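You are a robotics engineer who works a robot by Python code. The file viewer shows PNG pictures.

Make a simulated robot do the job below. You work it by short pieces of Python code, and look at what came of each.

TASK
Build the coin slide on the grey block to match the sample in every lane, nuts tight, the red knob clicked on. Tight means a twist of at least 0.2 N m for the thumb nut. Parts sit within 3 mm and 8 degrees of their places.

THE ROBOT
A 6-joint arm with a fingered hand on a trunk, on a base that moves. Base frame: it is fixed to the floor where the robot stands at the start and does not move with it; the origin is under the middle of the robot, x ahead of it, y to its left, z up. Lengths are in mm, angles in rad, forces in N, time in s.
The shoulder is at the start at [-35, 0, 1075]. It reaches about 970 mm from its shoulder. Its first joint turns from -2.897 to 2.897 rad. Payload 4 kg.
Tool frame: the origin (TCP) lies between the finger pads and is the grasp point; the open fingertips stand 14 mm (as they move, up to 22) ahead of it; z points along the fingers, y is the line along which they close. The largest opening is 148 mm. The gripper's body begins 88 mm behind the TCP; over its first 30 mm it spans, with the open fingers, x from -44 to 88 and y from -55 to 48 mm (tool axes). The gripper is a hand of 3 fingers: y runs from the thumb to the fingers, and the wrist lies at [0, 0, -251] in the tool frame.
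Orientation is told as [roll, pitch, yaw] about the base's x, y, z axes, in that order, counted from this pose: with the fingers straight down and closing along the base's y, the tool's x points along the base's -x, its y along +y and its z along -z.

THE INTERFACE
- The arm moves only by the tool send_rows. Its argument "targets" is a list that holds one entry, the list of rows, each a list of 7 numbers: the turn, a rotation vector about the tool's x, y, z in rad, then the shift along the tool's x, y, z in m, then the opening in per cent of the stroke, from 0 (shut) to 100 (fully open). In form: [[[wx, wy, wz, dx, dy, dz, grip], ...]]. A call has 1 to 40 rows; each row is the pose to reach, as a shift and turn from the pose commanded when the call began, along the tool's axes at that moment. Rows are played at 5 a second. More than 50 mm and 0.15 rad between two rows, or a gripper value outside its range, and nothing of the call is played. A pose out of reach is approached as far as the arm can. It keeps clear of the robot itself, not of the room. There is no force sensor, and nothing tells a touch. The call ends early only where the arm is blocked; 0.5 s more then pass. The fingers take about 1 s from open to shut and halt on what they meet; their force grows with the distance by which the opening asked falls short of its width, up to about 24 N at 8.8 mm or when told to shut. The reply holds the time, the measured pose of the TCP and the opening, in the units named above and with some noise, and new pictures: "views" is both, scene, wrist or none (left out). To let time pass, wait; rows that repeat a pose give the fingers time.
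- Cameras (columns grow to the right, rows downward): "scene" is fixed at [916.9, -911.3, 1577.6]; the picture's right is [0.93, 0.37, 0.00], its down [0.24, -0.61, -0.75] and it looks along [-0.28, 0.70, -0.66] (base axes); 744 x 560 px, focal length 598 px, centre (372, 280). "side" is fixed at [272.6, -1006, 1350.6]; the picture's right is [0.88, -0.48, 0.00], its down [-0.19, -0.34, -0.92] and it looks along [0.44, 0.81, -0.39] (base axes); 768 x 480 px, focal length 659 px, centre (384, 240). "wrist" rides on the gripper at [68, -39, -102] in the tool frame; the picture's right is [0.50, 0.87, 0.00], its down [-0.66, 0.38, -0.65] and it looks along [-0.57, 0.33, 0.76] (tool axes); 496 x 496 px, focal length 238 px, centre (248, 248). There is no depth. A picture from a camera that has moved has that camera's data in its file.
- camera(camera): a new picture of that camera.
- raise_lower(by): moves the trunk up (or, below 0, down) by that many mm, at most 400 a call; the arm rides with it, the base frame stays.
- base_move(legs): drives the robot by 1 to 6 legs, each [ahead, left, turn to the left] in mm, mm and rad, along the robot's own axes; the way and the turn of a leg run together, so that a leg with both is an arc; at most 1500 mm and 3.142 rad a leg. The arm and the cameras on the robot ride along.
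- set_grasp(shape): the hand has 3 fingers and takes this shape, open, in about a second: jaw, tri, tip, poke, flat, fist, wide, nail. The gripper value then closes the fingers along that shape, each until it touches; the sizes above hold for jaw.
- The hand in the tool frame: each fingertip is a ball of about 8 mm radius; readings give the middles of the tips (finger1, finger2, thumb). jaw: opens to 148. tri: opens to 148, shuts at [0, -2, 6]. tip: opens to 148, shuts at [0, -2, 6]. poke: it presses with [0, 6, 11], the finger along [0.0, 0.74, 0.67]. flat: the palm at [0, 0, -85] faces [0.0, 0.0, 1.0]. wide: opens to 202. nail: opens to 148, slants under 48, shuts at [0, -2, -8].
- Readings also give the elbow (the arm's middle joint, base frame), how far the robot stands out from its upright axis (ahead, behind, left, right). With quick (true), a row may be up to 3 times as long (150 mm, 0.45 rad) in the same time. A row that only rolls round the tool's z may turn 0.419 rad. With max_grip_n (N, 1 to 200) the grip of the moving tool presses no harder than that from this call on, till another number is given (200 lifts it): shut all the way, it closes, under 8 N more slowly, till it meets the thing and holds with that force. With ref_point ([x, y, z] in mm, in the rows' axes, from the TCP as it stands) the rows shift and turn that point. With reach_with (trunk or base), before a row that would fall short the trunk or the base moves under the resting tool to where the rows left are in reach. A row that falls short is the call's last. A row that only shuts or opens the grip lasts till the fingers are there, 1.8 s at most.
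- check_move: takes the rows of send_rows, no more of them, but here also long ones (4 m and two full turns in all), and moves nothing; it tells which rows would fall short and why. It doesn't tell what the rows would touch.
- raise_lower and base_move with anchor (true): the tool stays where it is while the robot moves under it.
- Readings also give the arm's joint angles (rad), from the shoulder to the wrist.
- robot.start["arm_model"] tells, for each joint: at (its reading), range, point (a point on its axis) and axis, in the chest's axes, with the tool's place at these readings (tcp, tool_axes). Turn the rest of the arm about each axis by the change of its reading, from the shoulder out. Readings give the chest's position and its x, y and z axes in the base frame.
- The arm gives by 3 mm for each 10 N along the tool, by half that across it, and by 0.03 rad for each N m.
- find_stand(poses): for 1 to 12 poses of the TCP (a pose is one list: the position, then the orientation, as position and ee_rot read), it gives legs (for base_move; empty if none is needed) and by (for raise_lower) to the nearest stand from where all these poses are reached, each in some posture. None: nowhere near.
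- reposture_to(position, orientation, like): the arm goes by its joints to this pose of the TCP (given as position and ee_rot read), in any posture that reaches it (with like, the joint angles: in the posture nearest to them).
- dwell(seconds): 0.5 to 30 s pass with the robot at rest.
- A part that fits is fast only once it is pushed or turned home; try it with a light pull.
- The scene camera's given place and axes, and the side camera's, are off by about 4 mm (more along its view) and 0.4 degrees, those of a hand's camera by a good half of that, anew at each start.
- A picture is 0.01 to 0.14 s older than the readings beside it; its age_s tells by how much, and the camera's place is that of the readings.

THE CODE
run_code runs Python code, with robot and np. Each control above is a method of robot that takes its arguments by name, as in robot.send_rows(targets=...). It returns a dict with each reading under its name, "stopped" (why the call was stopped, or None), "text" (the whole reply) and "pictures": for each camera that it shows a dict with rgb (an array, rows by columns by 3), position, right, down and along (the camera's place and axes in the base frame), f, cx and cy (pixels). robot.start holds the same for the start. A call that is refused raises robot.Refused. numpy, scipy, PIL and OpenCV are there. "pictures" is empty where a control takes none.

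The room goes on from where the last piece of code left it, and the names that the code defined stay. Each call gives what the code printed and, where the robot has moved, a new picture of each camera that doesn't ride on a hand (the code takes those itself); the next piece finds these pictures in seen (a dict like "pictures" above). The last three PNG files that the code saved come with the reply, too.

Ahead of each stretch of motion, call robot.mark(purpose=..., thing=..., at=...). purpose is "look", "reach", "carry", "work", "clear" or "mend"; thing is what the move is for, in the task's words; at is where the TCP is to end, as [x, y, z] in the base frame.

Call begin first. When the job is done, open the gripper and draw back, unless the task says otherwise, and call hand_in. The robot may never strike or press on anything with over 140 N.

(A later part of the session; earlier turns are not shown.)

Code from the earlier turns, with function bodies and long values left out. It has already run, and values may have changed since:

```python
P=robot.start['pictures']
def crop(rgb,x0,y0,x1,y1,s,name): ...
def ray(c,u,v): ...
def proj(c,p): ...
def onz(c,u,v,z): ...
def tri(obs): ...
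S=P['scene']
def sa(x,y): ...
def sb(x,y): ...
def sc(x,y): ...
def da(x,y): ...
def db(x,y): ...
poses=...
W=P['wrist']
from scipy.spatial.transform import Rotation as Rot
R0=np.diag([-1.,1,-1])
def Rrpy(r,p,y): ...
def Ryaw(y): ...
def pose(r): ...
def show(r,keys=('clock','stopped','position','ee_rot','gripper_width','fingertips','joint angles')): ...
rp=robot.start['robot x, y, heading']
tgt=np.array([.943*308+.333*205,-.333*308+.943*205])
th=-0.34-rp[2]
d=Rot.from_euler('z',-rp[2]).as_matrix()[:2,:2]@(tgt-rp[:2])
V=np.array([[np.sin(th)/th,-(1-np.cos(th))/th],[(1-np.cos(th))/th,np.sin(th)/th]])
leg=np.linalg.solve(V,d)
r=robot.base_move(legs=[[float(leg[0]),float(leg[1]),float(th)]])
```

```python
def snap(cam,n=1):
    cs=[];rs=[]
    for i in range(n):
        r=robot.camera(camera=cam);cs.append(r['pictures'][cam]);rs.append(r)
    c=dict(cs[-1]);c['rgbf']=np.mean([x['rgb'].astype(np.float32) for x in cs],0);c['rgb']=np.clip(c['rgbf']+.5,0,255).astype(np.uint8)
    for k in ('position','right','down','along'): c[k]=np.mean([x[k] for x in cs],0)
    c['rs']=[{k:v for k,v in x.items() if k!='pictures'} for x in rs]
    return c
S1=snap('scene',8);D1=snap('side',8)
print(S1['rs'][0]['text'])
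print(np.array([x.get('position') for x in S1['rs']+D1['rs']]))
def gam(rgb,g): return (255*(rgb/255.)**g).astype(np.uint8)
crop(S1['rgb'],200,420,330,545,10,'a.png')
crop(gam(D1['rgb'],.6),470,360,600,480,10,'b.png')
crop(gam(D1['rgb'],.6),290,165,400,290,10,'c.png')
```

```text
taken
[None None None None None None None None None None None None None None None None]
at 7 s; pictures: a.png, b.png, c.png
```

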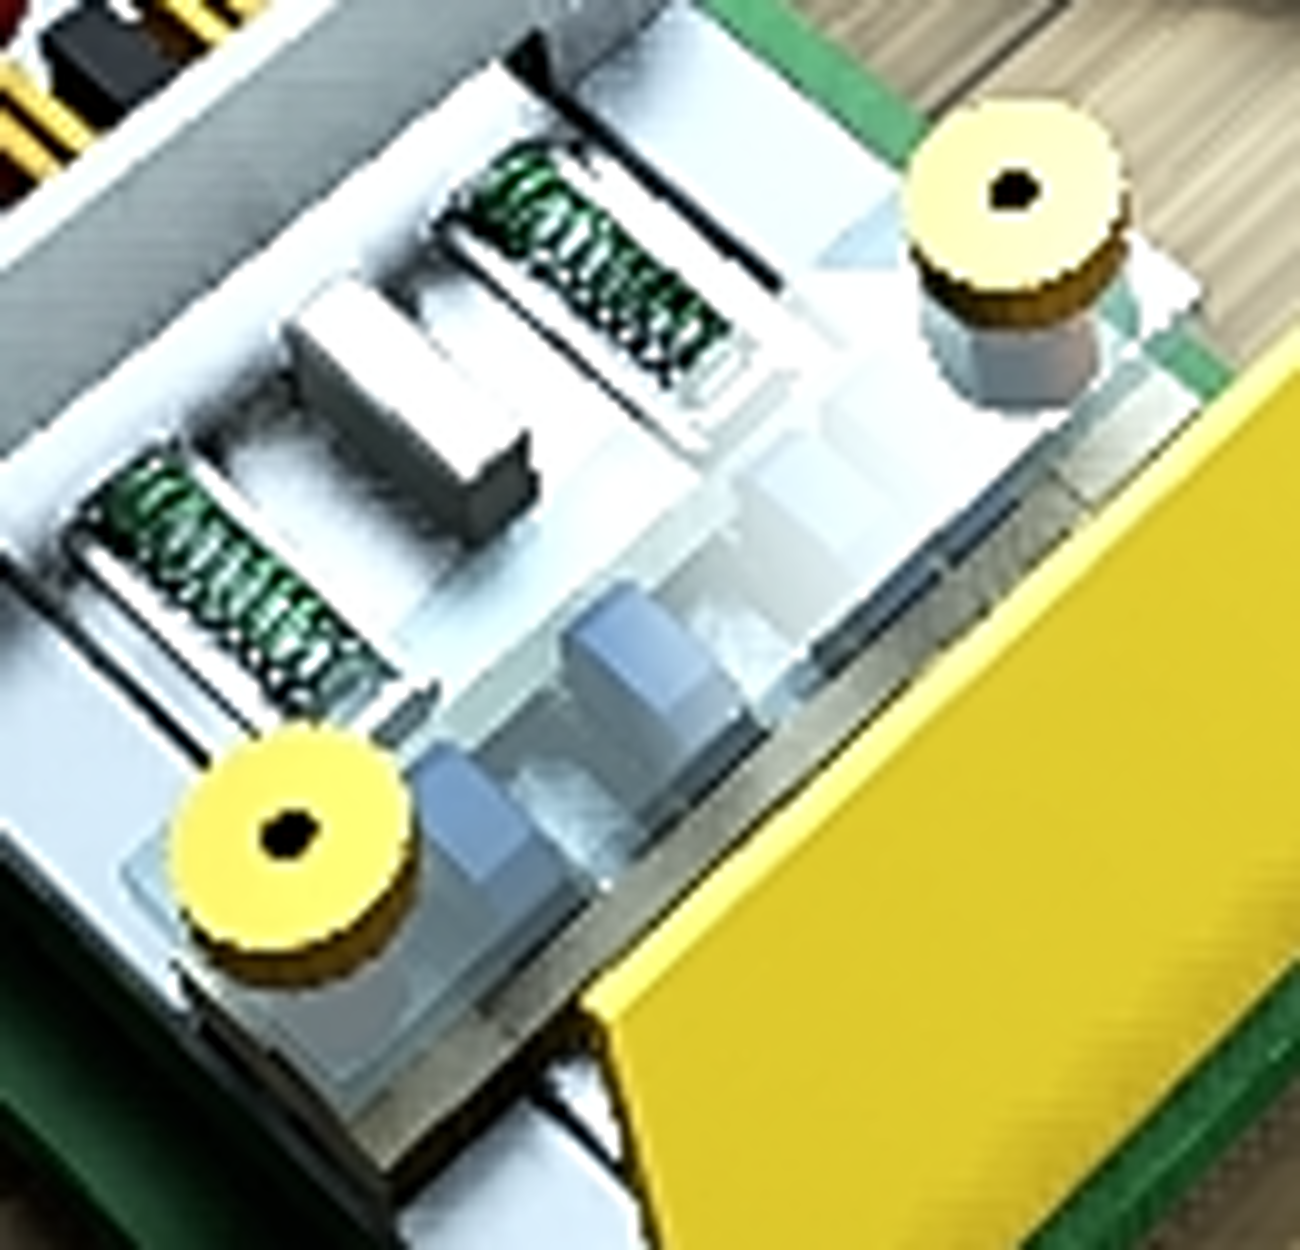

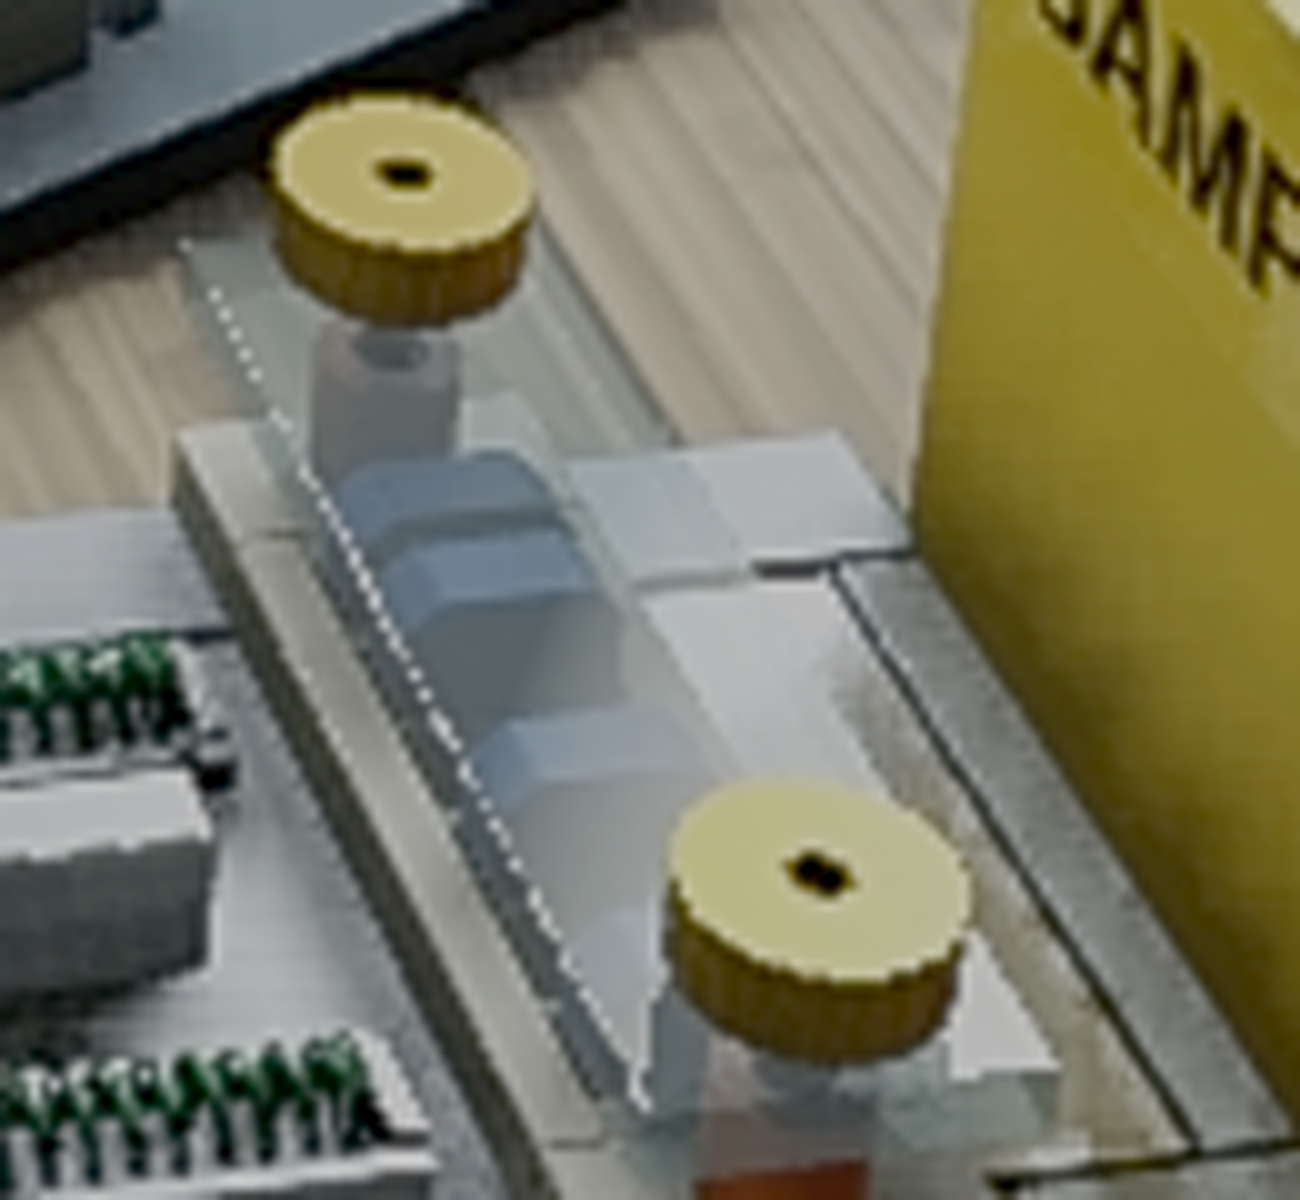

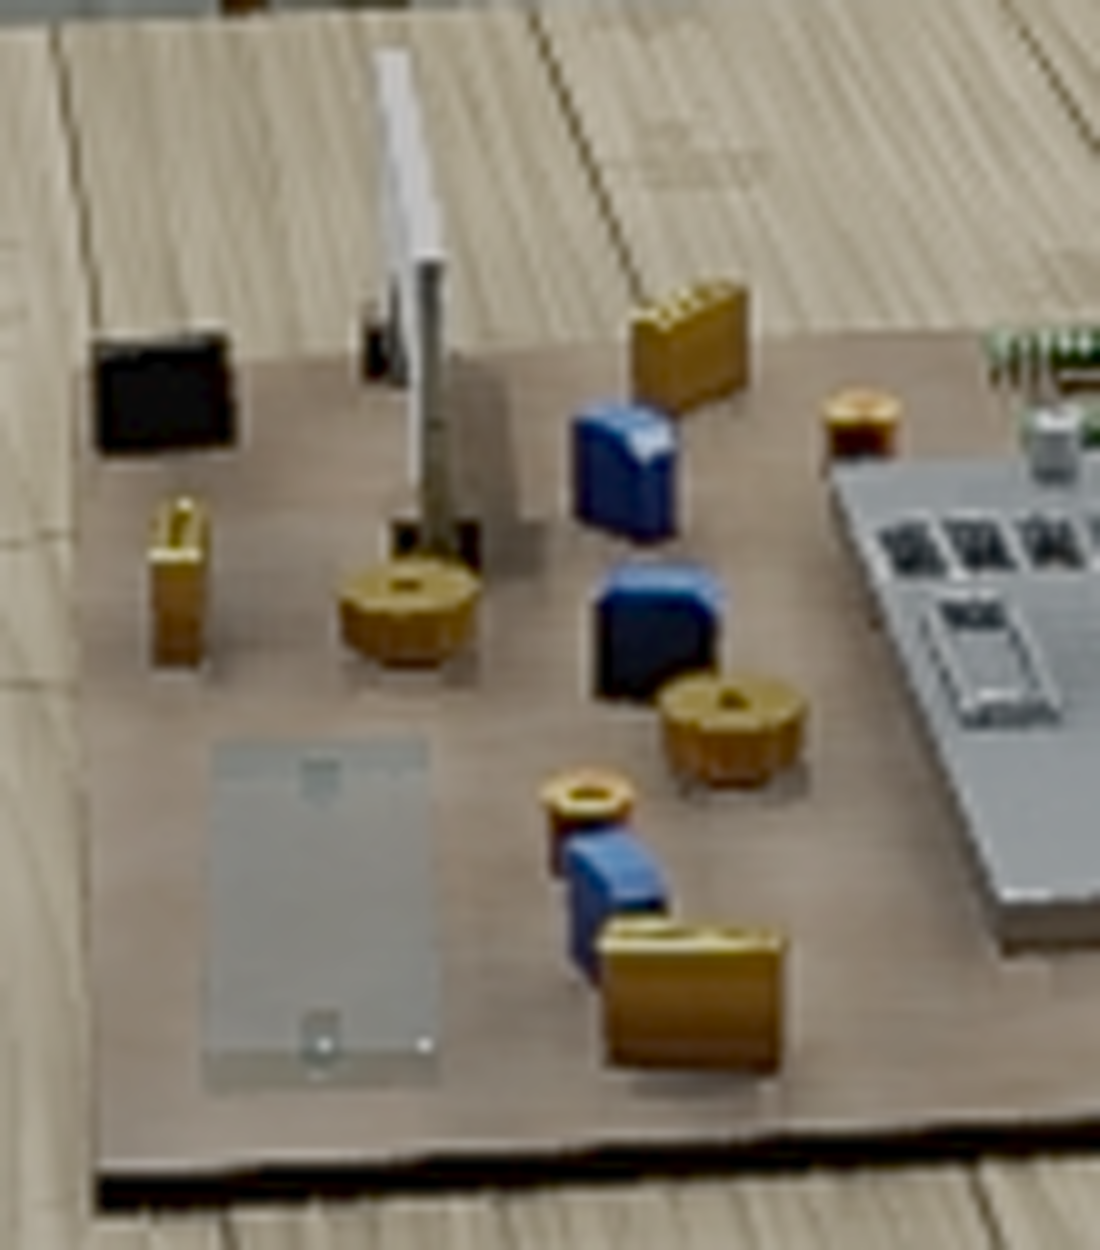

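```python
LAST=r
ws=[robot.camera(camera='wrist')['pictures']['wrist'] for i in range(8)]
np.set_printoptions(precision=4)
print(np.array([w['position'] for w in ws]));print(np.array([w['along'] for w in ws]))
p,R=pose(robot.start)
print('cam in tool',R.T@(W['position']-p),R.T@W['right'],R.T@W['down'],R.T@W['along'])
p,R=pose(LAST)
w=ws[0]
print('cam in tool',R.T@(w['position']-p),R.T@w['right'],R.T@w['down'],R.T@w['along'])
np.set_printoptions(precision=1)
W1=snap('wrist',4)
crop(W1['rgb'],0,0,496,496,2.5,'a.png')
crop(S1['rgb'],140,40,330,240,6,'b.png')
crop(gam(D1['rgb'],.7),100,40,310,250,6,'c.png')
```

```text
[[ 368.9 -315.  1205. ]
 [ 368.9 -315.  1205. ]
 [ 368.9 -315.  1205. ]
 [ 368.9 -315.  1205. ]
 [ 368.9 -315.  1205. ]
 [ 368.9 -315.  1205. ]
 [ 368.9 -315.  1205. ]
 [ 368.9 -315.  1205. ]]
[[ 0.6374  0.1482 -0.7561]
 [ 0.6374  0.1482 -0.7561]
 [ 0.6374  0.1482 -0.7561]
 [ 0.6374  0.1482 -0.7561]
 [ 0.6374  0.1482 -0.7561]
 [ 0.6374  0.1482 -0.7561]
 [ 0.6374  0.1482 -0.7561]
 [ 0.6374  0.1482 -0.7561]]
cam in tool [  68.562   -38.0686 -101.1   ] [ 0.5     0.8661 -0.0005] [-0.6556  0.378  -0.6537] [-0.5659  0.3272  0.7567]
cam in tool [  67.6095  -38.7699 -100.6742] [ 0.5009  0.8654 -0.    ] [-0.6557  0.3794 -0.6527] [-0.5649  0.3269  0.7576]
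at 7 s; pictures: a.png, b.png, c.png
```

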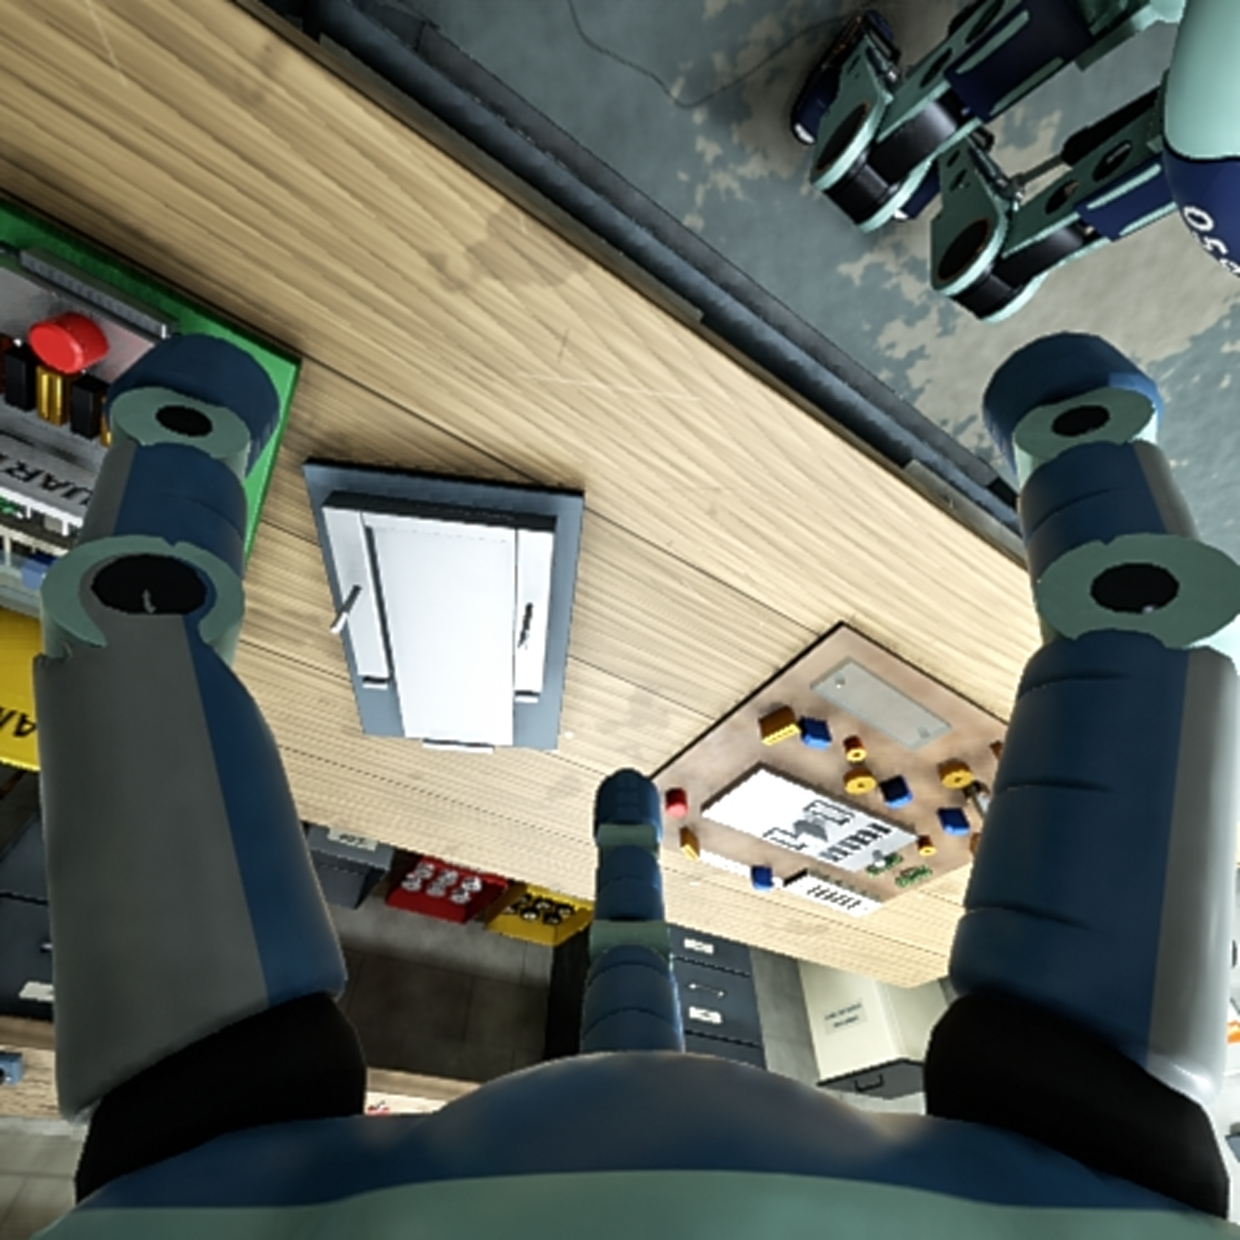

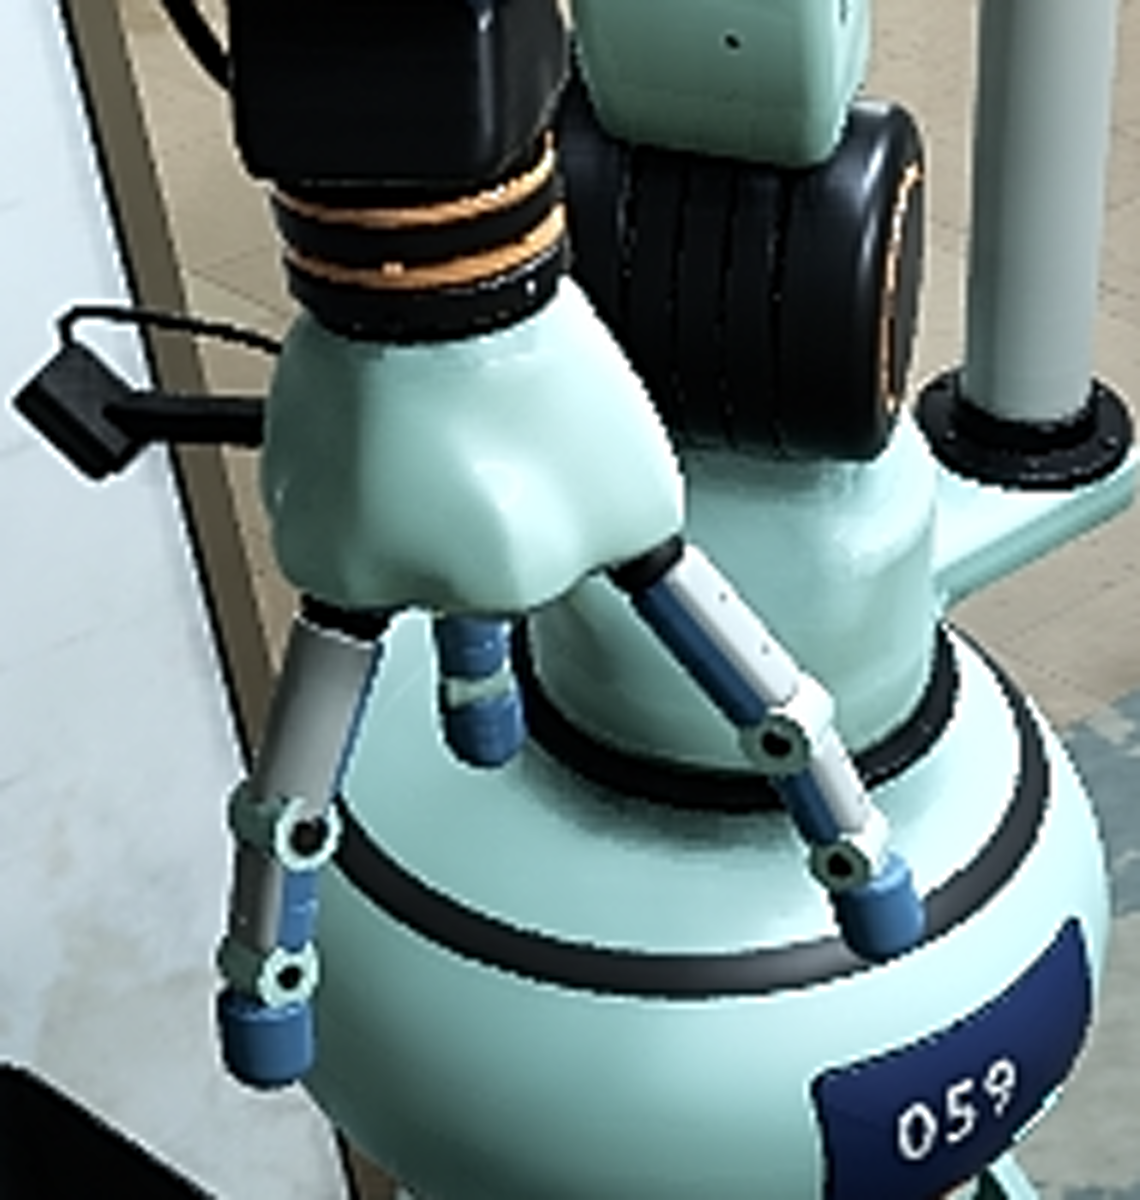

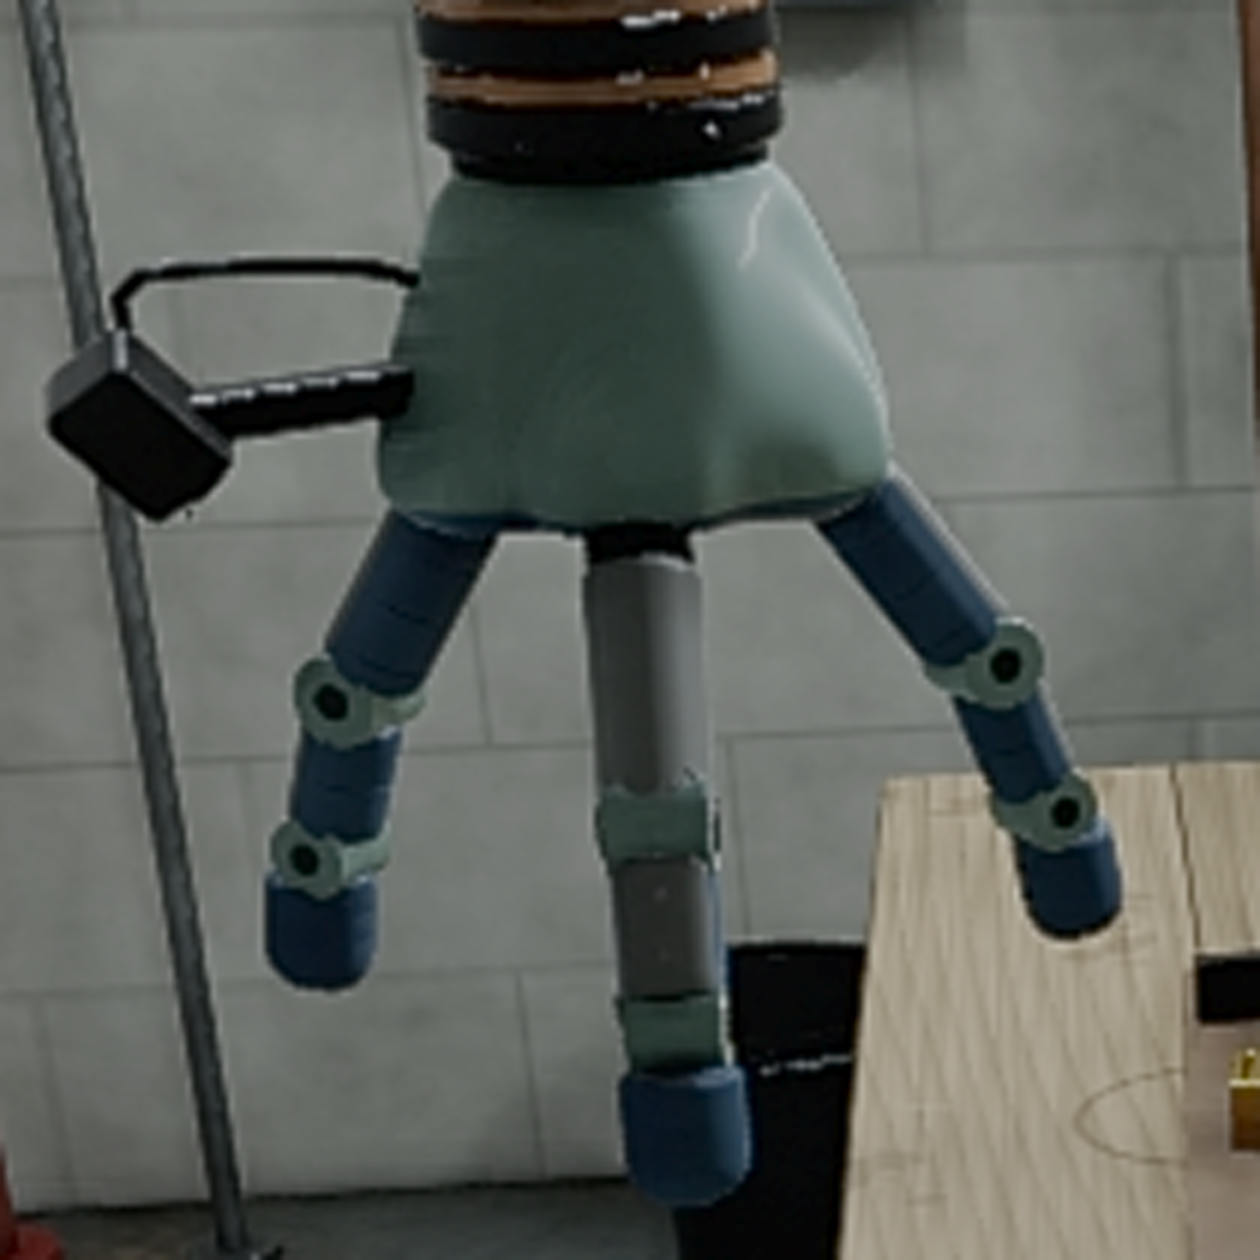

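```python
from scipy.spatial.transform import Slerp
CAMT_p=np.array([68.0,-39.26,-101.6])
_a=np.array([-0.5659,0.3267,0.7570]);_a/=np.linalg.norm(_a);_r=np.array([.5,np.sqrt(3)/2,0]);_r-=_a*(_r@_a);_r/=np.linalg.norm(_r)
CAMT_R=np.stack([_r,np.cross(_a,_r),_a],1)
def camR(c):
    M=np.stack([c['right'],c['down'],c['along']],1);u,s,vt=np.linalg.svd(M);return u@vt
def tcp_of(c):
    R=camR(c)@CAMT_R.T;return np.array(c['position'])-R@CAMT_p,R
def rpy(R): return Rot.from_matrix(R@R0.T).as_euler('xyz')
ST={'p':None,'R':None,'g':100.}
ST['p'],ST['R']=tcp_of(W1)
SAMP=[];VIEWS={'w0':W,'w1':W1};LOG=[]
def pct(w): return float(np.clip(w/148*100,0,100))
def rows_of(ps):
    out=[]
    for p,R,g in ps:
        out.append([float(x) for x in list(Rot.from_matrix(ST['R'].T@R).as_rotvec())+list(ST['R'].T@(np.array(p)-ST['p'])/1000)+[g]])
    return out
def send(ps,**kw):
    global LAST
    kw.setdefault('views','wrist')
    r=robot.send_rows(targets=[rows_of(ps)],**kw);LAST=r
    w=r['pictures'].get('wrist')
    if w is not None:
        p,R=pose(r);SAMP.append((R.T@(w['position']-p),Rot.from_matrix(R.T@camR(w)@CAMT_R.T).as_rotvec()))
    if r['stopped']:
        print('STOPPED',r['text'])
        ST['p'],ST['R']=tcp_of(w) if w is not None else pose(r)
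        ST['g']=ps[-1][2]
    else:
        ST['p'],ST['R'],ST['g']=np.array(ps[-1][0],float),ps[-1][1],ps[-1][2]
        extra=r['text'].split('chest axes')[-1].split('\n')[1:]
        if extra: print(extra)
    LOG.append({k:v for k,v in r.items() if k!='pictures'})
    return r
def path(way,v=42.,w=.135,blend=30.,acc=14.,v0=6.,v1=5.):
    # way: list of (p,R,g) after the present commanded pose; corners are rounded, speed eased
    K=[(ST['p'],ST['R'],ST['g'])]+[(np.array(p,float),R,g) for p,R,g in way]
    P_=[];Q=[];G=[]
    for (p0,Ra,g0),(p1,Rb,g1) in zip(K[:-1],K[1:]):
        rv=Rot.from_matrix(Ra.T@Rb).as_rotvec()
        L=max(np.linalg.norm(p1-p0),np.linalg.norm(rv)/w*v,1.);n=int(np.ceil(L))
        for t in np.arange(n)/n:
            P_.append(p0+t*(p1-p0));Q.append(Rot.from_matrix(Ra@Rot.from_rotvec(t*rv).as_matrix()).as_quat());G.append(g0+t*(g1-g0))
    P_.append(K[-1][0]);Q.append(Rot.from_matrix(K[-1][1]).as_quat());G.append(K[-1][2])
    Q=np.array(Q)
    for i in range(1,len(Q)):
        if Q[i]@Q[i-1]<0:Q[i]*=-1
    X=np.hstack([P_,Q,np.array(G)[:,None]]);N=len(X);Y=X.copy()
    for i in range(N):
        h=int(min(blend,i,N-1-i));Y[i]=X[i-h:i+h+1].mean(0)
    L=N-1;s=[0.]
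    while s[-1]<L:
        x=s[-1];s.append(x+min(v,np.sqrt(v0**2+2*acc*x),max(v1,np.sqrt(v1**2+2*acc*max(L-x,0))-acc*.7)))
    s=np.array(s[1:])*L/s[-1];out=[]
    for x in s:
        y=np.array([np.interp(x,np.arange(N),Y[:,j]) for j in range(8)])
        out.append((y[:3],Rot.from_quat(y[3:7]).as_matrix(),float(np.clip(y[7],0,100))))
    out[-1]=K[-1]
    return out
def go(way,send_kw={},**kw):
    ps=path(way,**kw)
    while len(ps)>40:
        r=send(ps[:40],views='none',**send_kw);ps=ps[40:]
        if r['stopped']:return r
    return send(ps,**send_kw)
def chk(way,**kw):
    ps=path(way,**kw);print(len(ps),robot.check_move(targets=[rows_of(ps[:40])])['text'])
def look(name,n=3):
    c=snap('wrist',n);c['tips']=np.array(LAST['fingertips']);VIEWS[name]=c
    p,R=tcp_of(c);print(name,'tcp',np.round(p,2).tolist(),np.round(rpy(R),4).tolist(),'cmd',np.round(ST['p'],2).tolist(),np.round(rpy(ST['R']),4).tolist())
    return c
way=[([645,-362,972],Ryaw(-0.35),100)]
chk(way)
robot.mark(purpose='look',thing='grey block (measure its bed and studs on the way to the slide)',at=[645,-362,972])
r=go(way);print(r['text'])
c=look('w2');crop(c['rgb'],0,0,496,496,2.5,'a.png')
```

```text
11 every row is in reach
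fingertips at the last pose, as now bent (base frame): [[592.0, -300.0, 966.0], [726.0, -348.0, 966.0], [617.0, -440.0, 966.0]]
clock: 9.2
position: [645.4, -361.3, 973.4]
ee_rot: [0.002, 0.0, -0.35]
gripper_width: 147.9
shape: jaw
fingertips: [[71.4, 40.3, 6.0], [-71.6, 41.1, 6.4], [0.0, -82.1, 6.4]]
joint angles: [0.616, 0.541, 0.0, 1.346, 0.11, 1.119, -2.175]
elbow: [451.7, -97.0, 1344.2]
joints allow a turn about the tool's z of: [5.061, -0.698]
trunk travel left (down, up): [-227.0, 90.0]
robot x, y, heading: [301.1, 88.3, -0.297]
stands out: [544.0, 302.0, 366.0, 418.0]
chest position: [240.1, 103.3, 1080.8]
chest axes: [[0.943, -0.2873, -0.1678], [0.2915, 0.9566, 0.0], [0.1605, -0.0489, 0.9858]]
w2 tcp [644.76, -361.82, 973.31] [0.001, -0.001, -0.3493] cmd [645.0, -362.0, 972.0] [0.0, 0.0, -0.35]
at 9 s; pictures: scene, side, a.png
```

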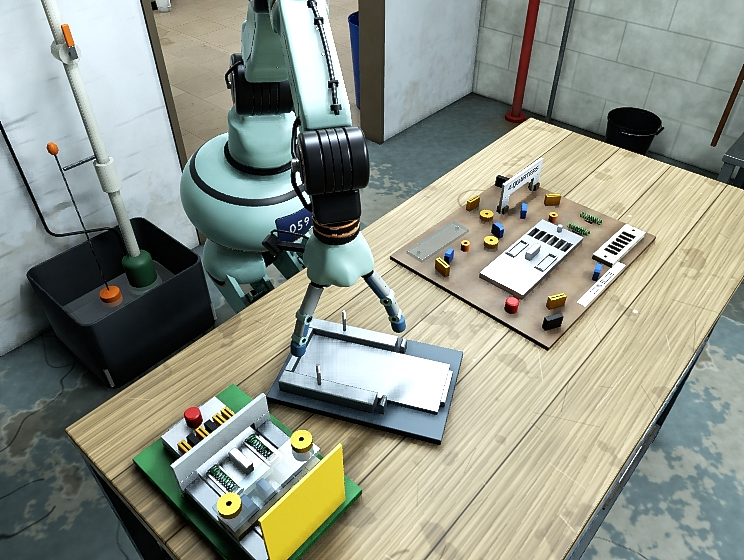

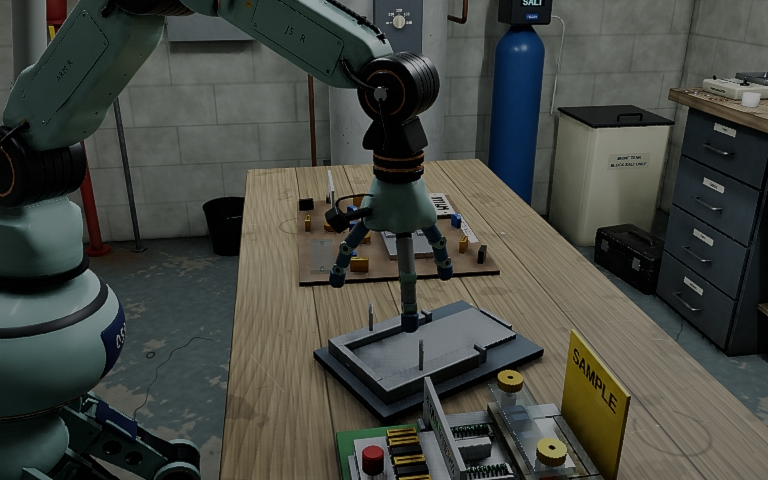

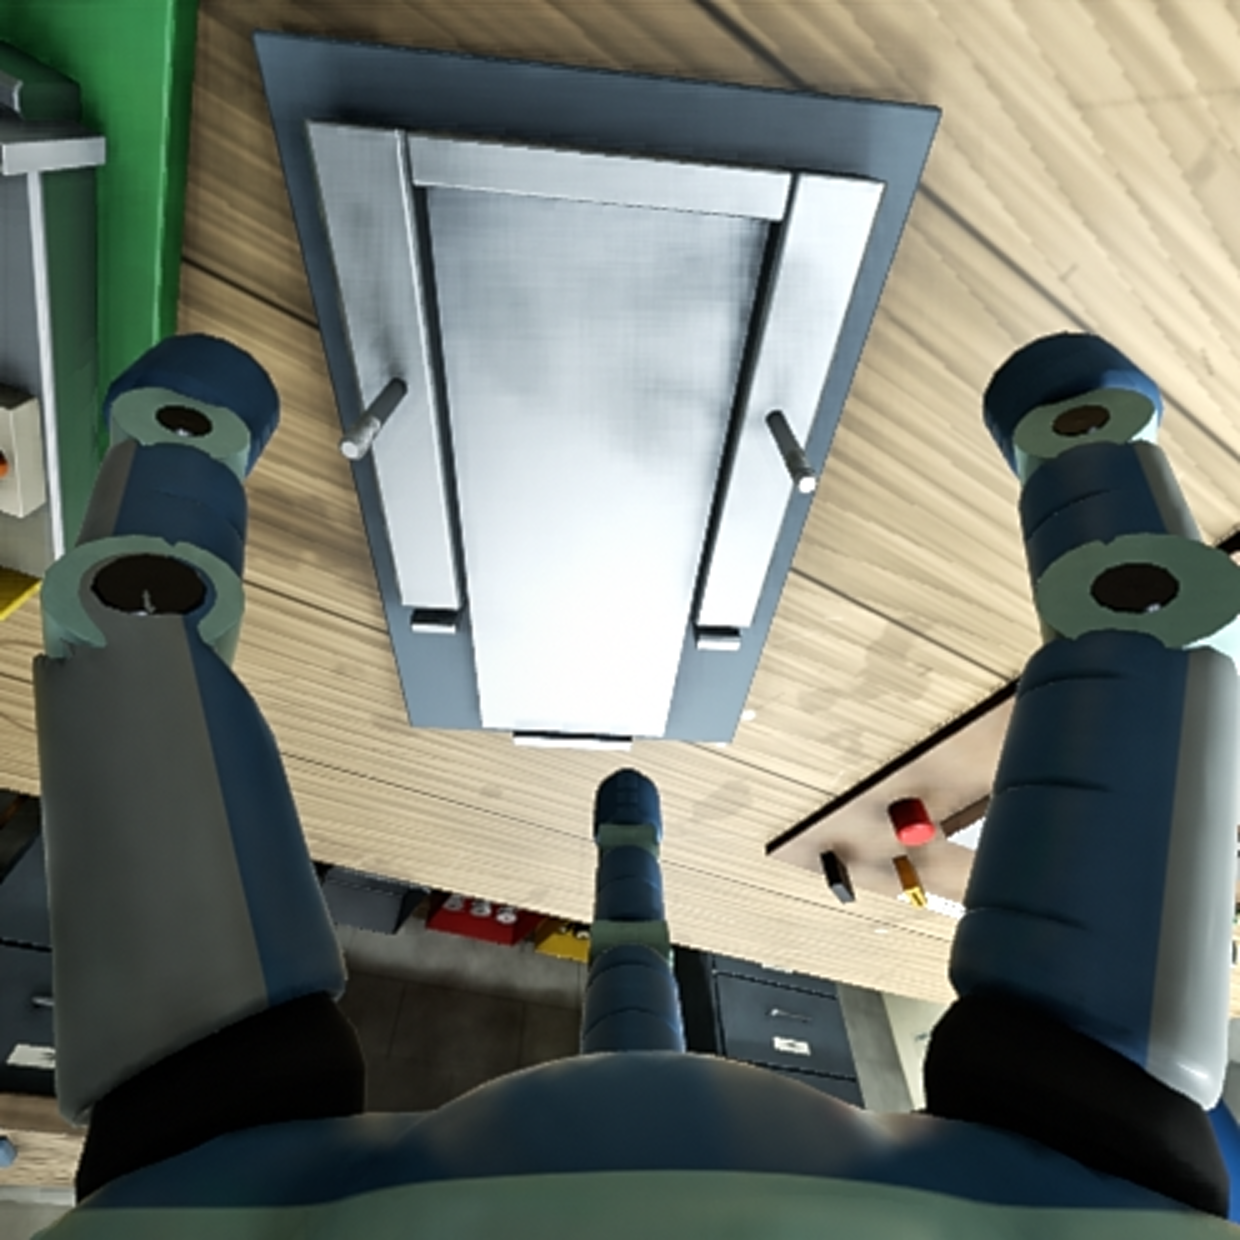

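```python
S2=seen['scene'];D2=seen['side'];S2['tcp']=tcp_of(VIEWS['w2']);
FIX=[(S1,D1,tcp_of(W1),np.array(robot.start['fingertips'])),(S2,D2,tcp_of(VIEWS['w2']),np.array(LAST['fingertips']))]
way=[([725,-305,968],Ryaw(-1.94),100)]
chk(way)
robot.mark(purpose='look',thing='grey block (second view on the way to the slide)',at=[725,-305,968])
r=go(way);show(r)
c=look('w3');crop(c['rgb'],0,0,496,496,2.5,'a.png')
```

```text
16 every row is in reach
fingertips at the last pose, as now bent (base frame): [[789.0, -254.0, 962.0], [738.0, -387.0, 962.0], [649.0, -276.0, 962.0]]
{'clock': 12.6, 'stopped': None, 'position': [724.4, -305.0, 969.8], 'ee_rot': [-0.004, -0.004, -1.937], 'gripper_width': 147.9, 'fingertips': [[71.4, 40.3, 6.0], [-71.6, 41.1, 6.4], [0.0, -82.1, 6.4]], 'joint angles': [0.445, 0.571, 0.0, 1.279, 0.073, 1.143, -0.398]}
w3 tcp [723.37, -303.88, 969.27] [-0.0037, -0.0047, -1.9385] cmd [725.0, -305.0, 968.0] [0.0, 0.0, -1.94]
at 13 s; pictures: scene, side, a.png
```

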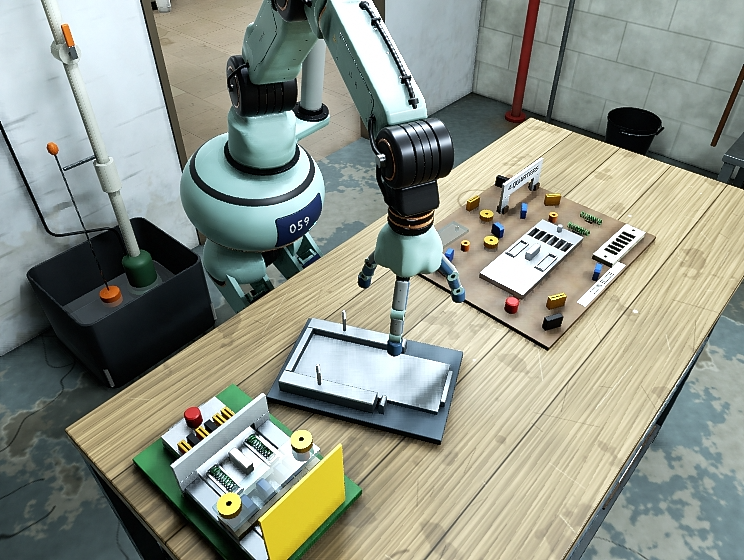

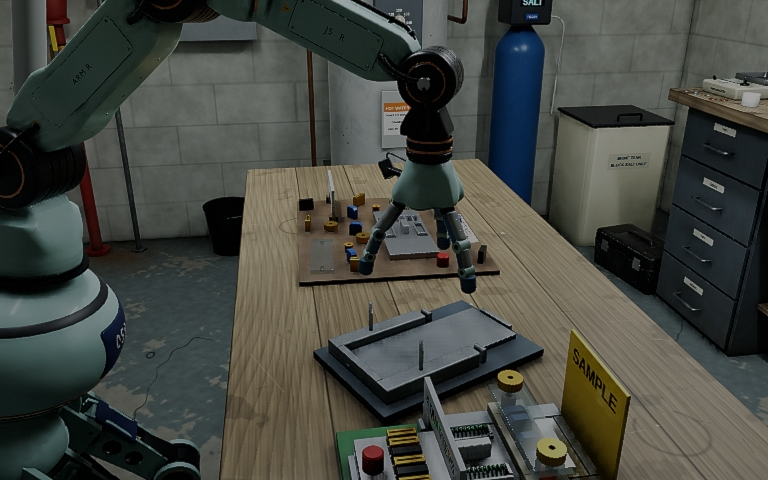

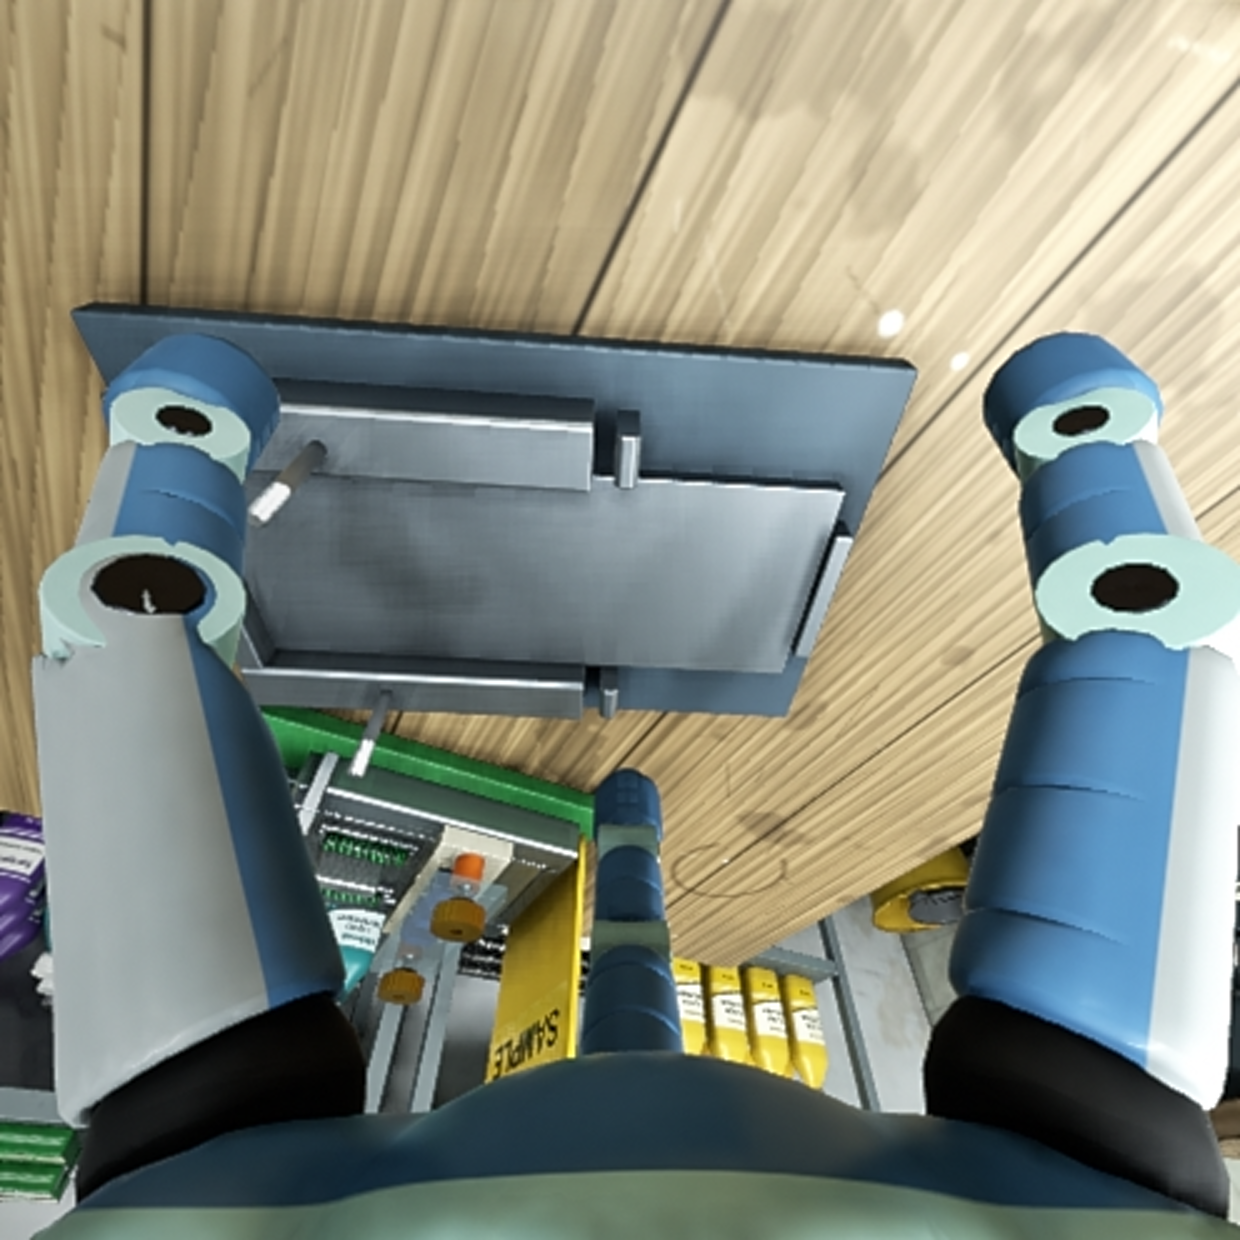

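```python
FIX.append((seen['scene'],seen['side'],tcp_of(VIEWS['w3']),np.array(LAST['fingertips'])))
way=[([848,45,972],Ryaw(-1.94),100)]
chk(way)
robot.mark(purpose='reach',thing='slide',at=[848,45,972])
r=go(way);show(r)
c=look('w4');crop(c['rgb'],0,0,496,496,2.5,'a.png')
```

```text
13 every row is in reach
fingertips at the last pose, as now bent (base frame): [[912.0, 96.0, 966.0], [861.0, -37.0, 966.0], [772.0, 74.0, 966.0]]
{'clock': 15.5, 'stopped': None, 'position': [849.1, 45.1, 971.5], 'ee_rot': [-0.004, -0.006, -1.935], 'gripper_width': 147.9, 'fingertips': [[71.4, 40.3, 6.0], [-71.6, 41.1, 6.4], [0.0, -82.1, 6.4]], 'joint angles': [-0.225, 0.494, 0.0, 1.391, -0.045, 1.096, 0.312]}
w4 tcp [848.35, 44.12, 970.5] [-0.0039, -0.0051, -1.9357] cmd [848.0, 45.0, 972.0] [0.0, 0.0, -1.94]
at 16 s; pictures: scene, side, a.png
```

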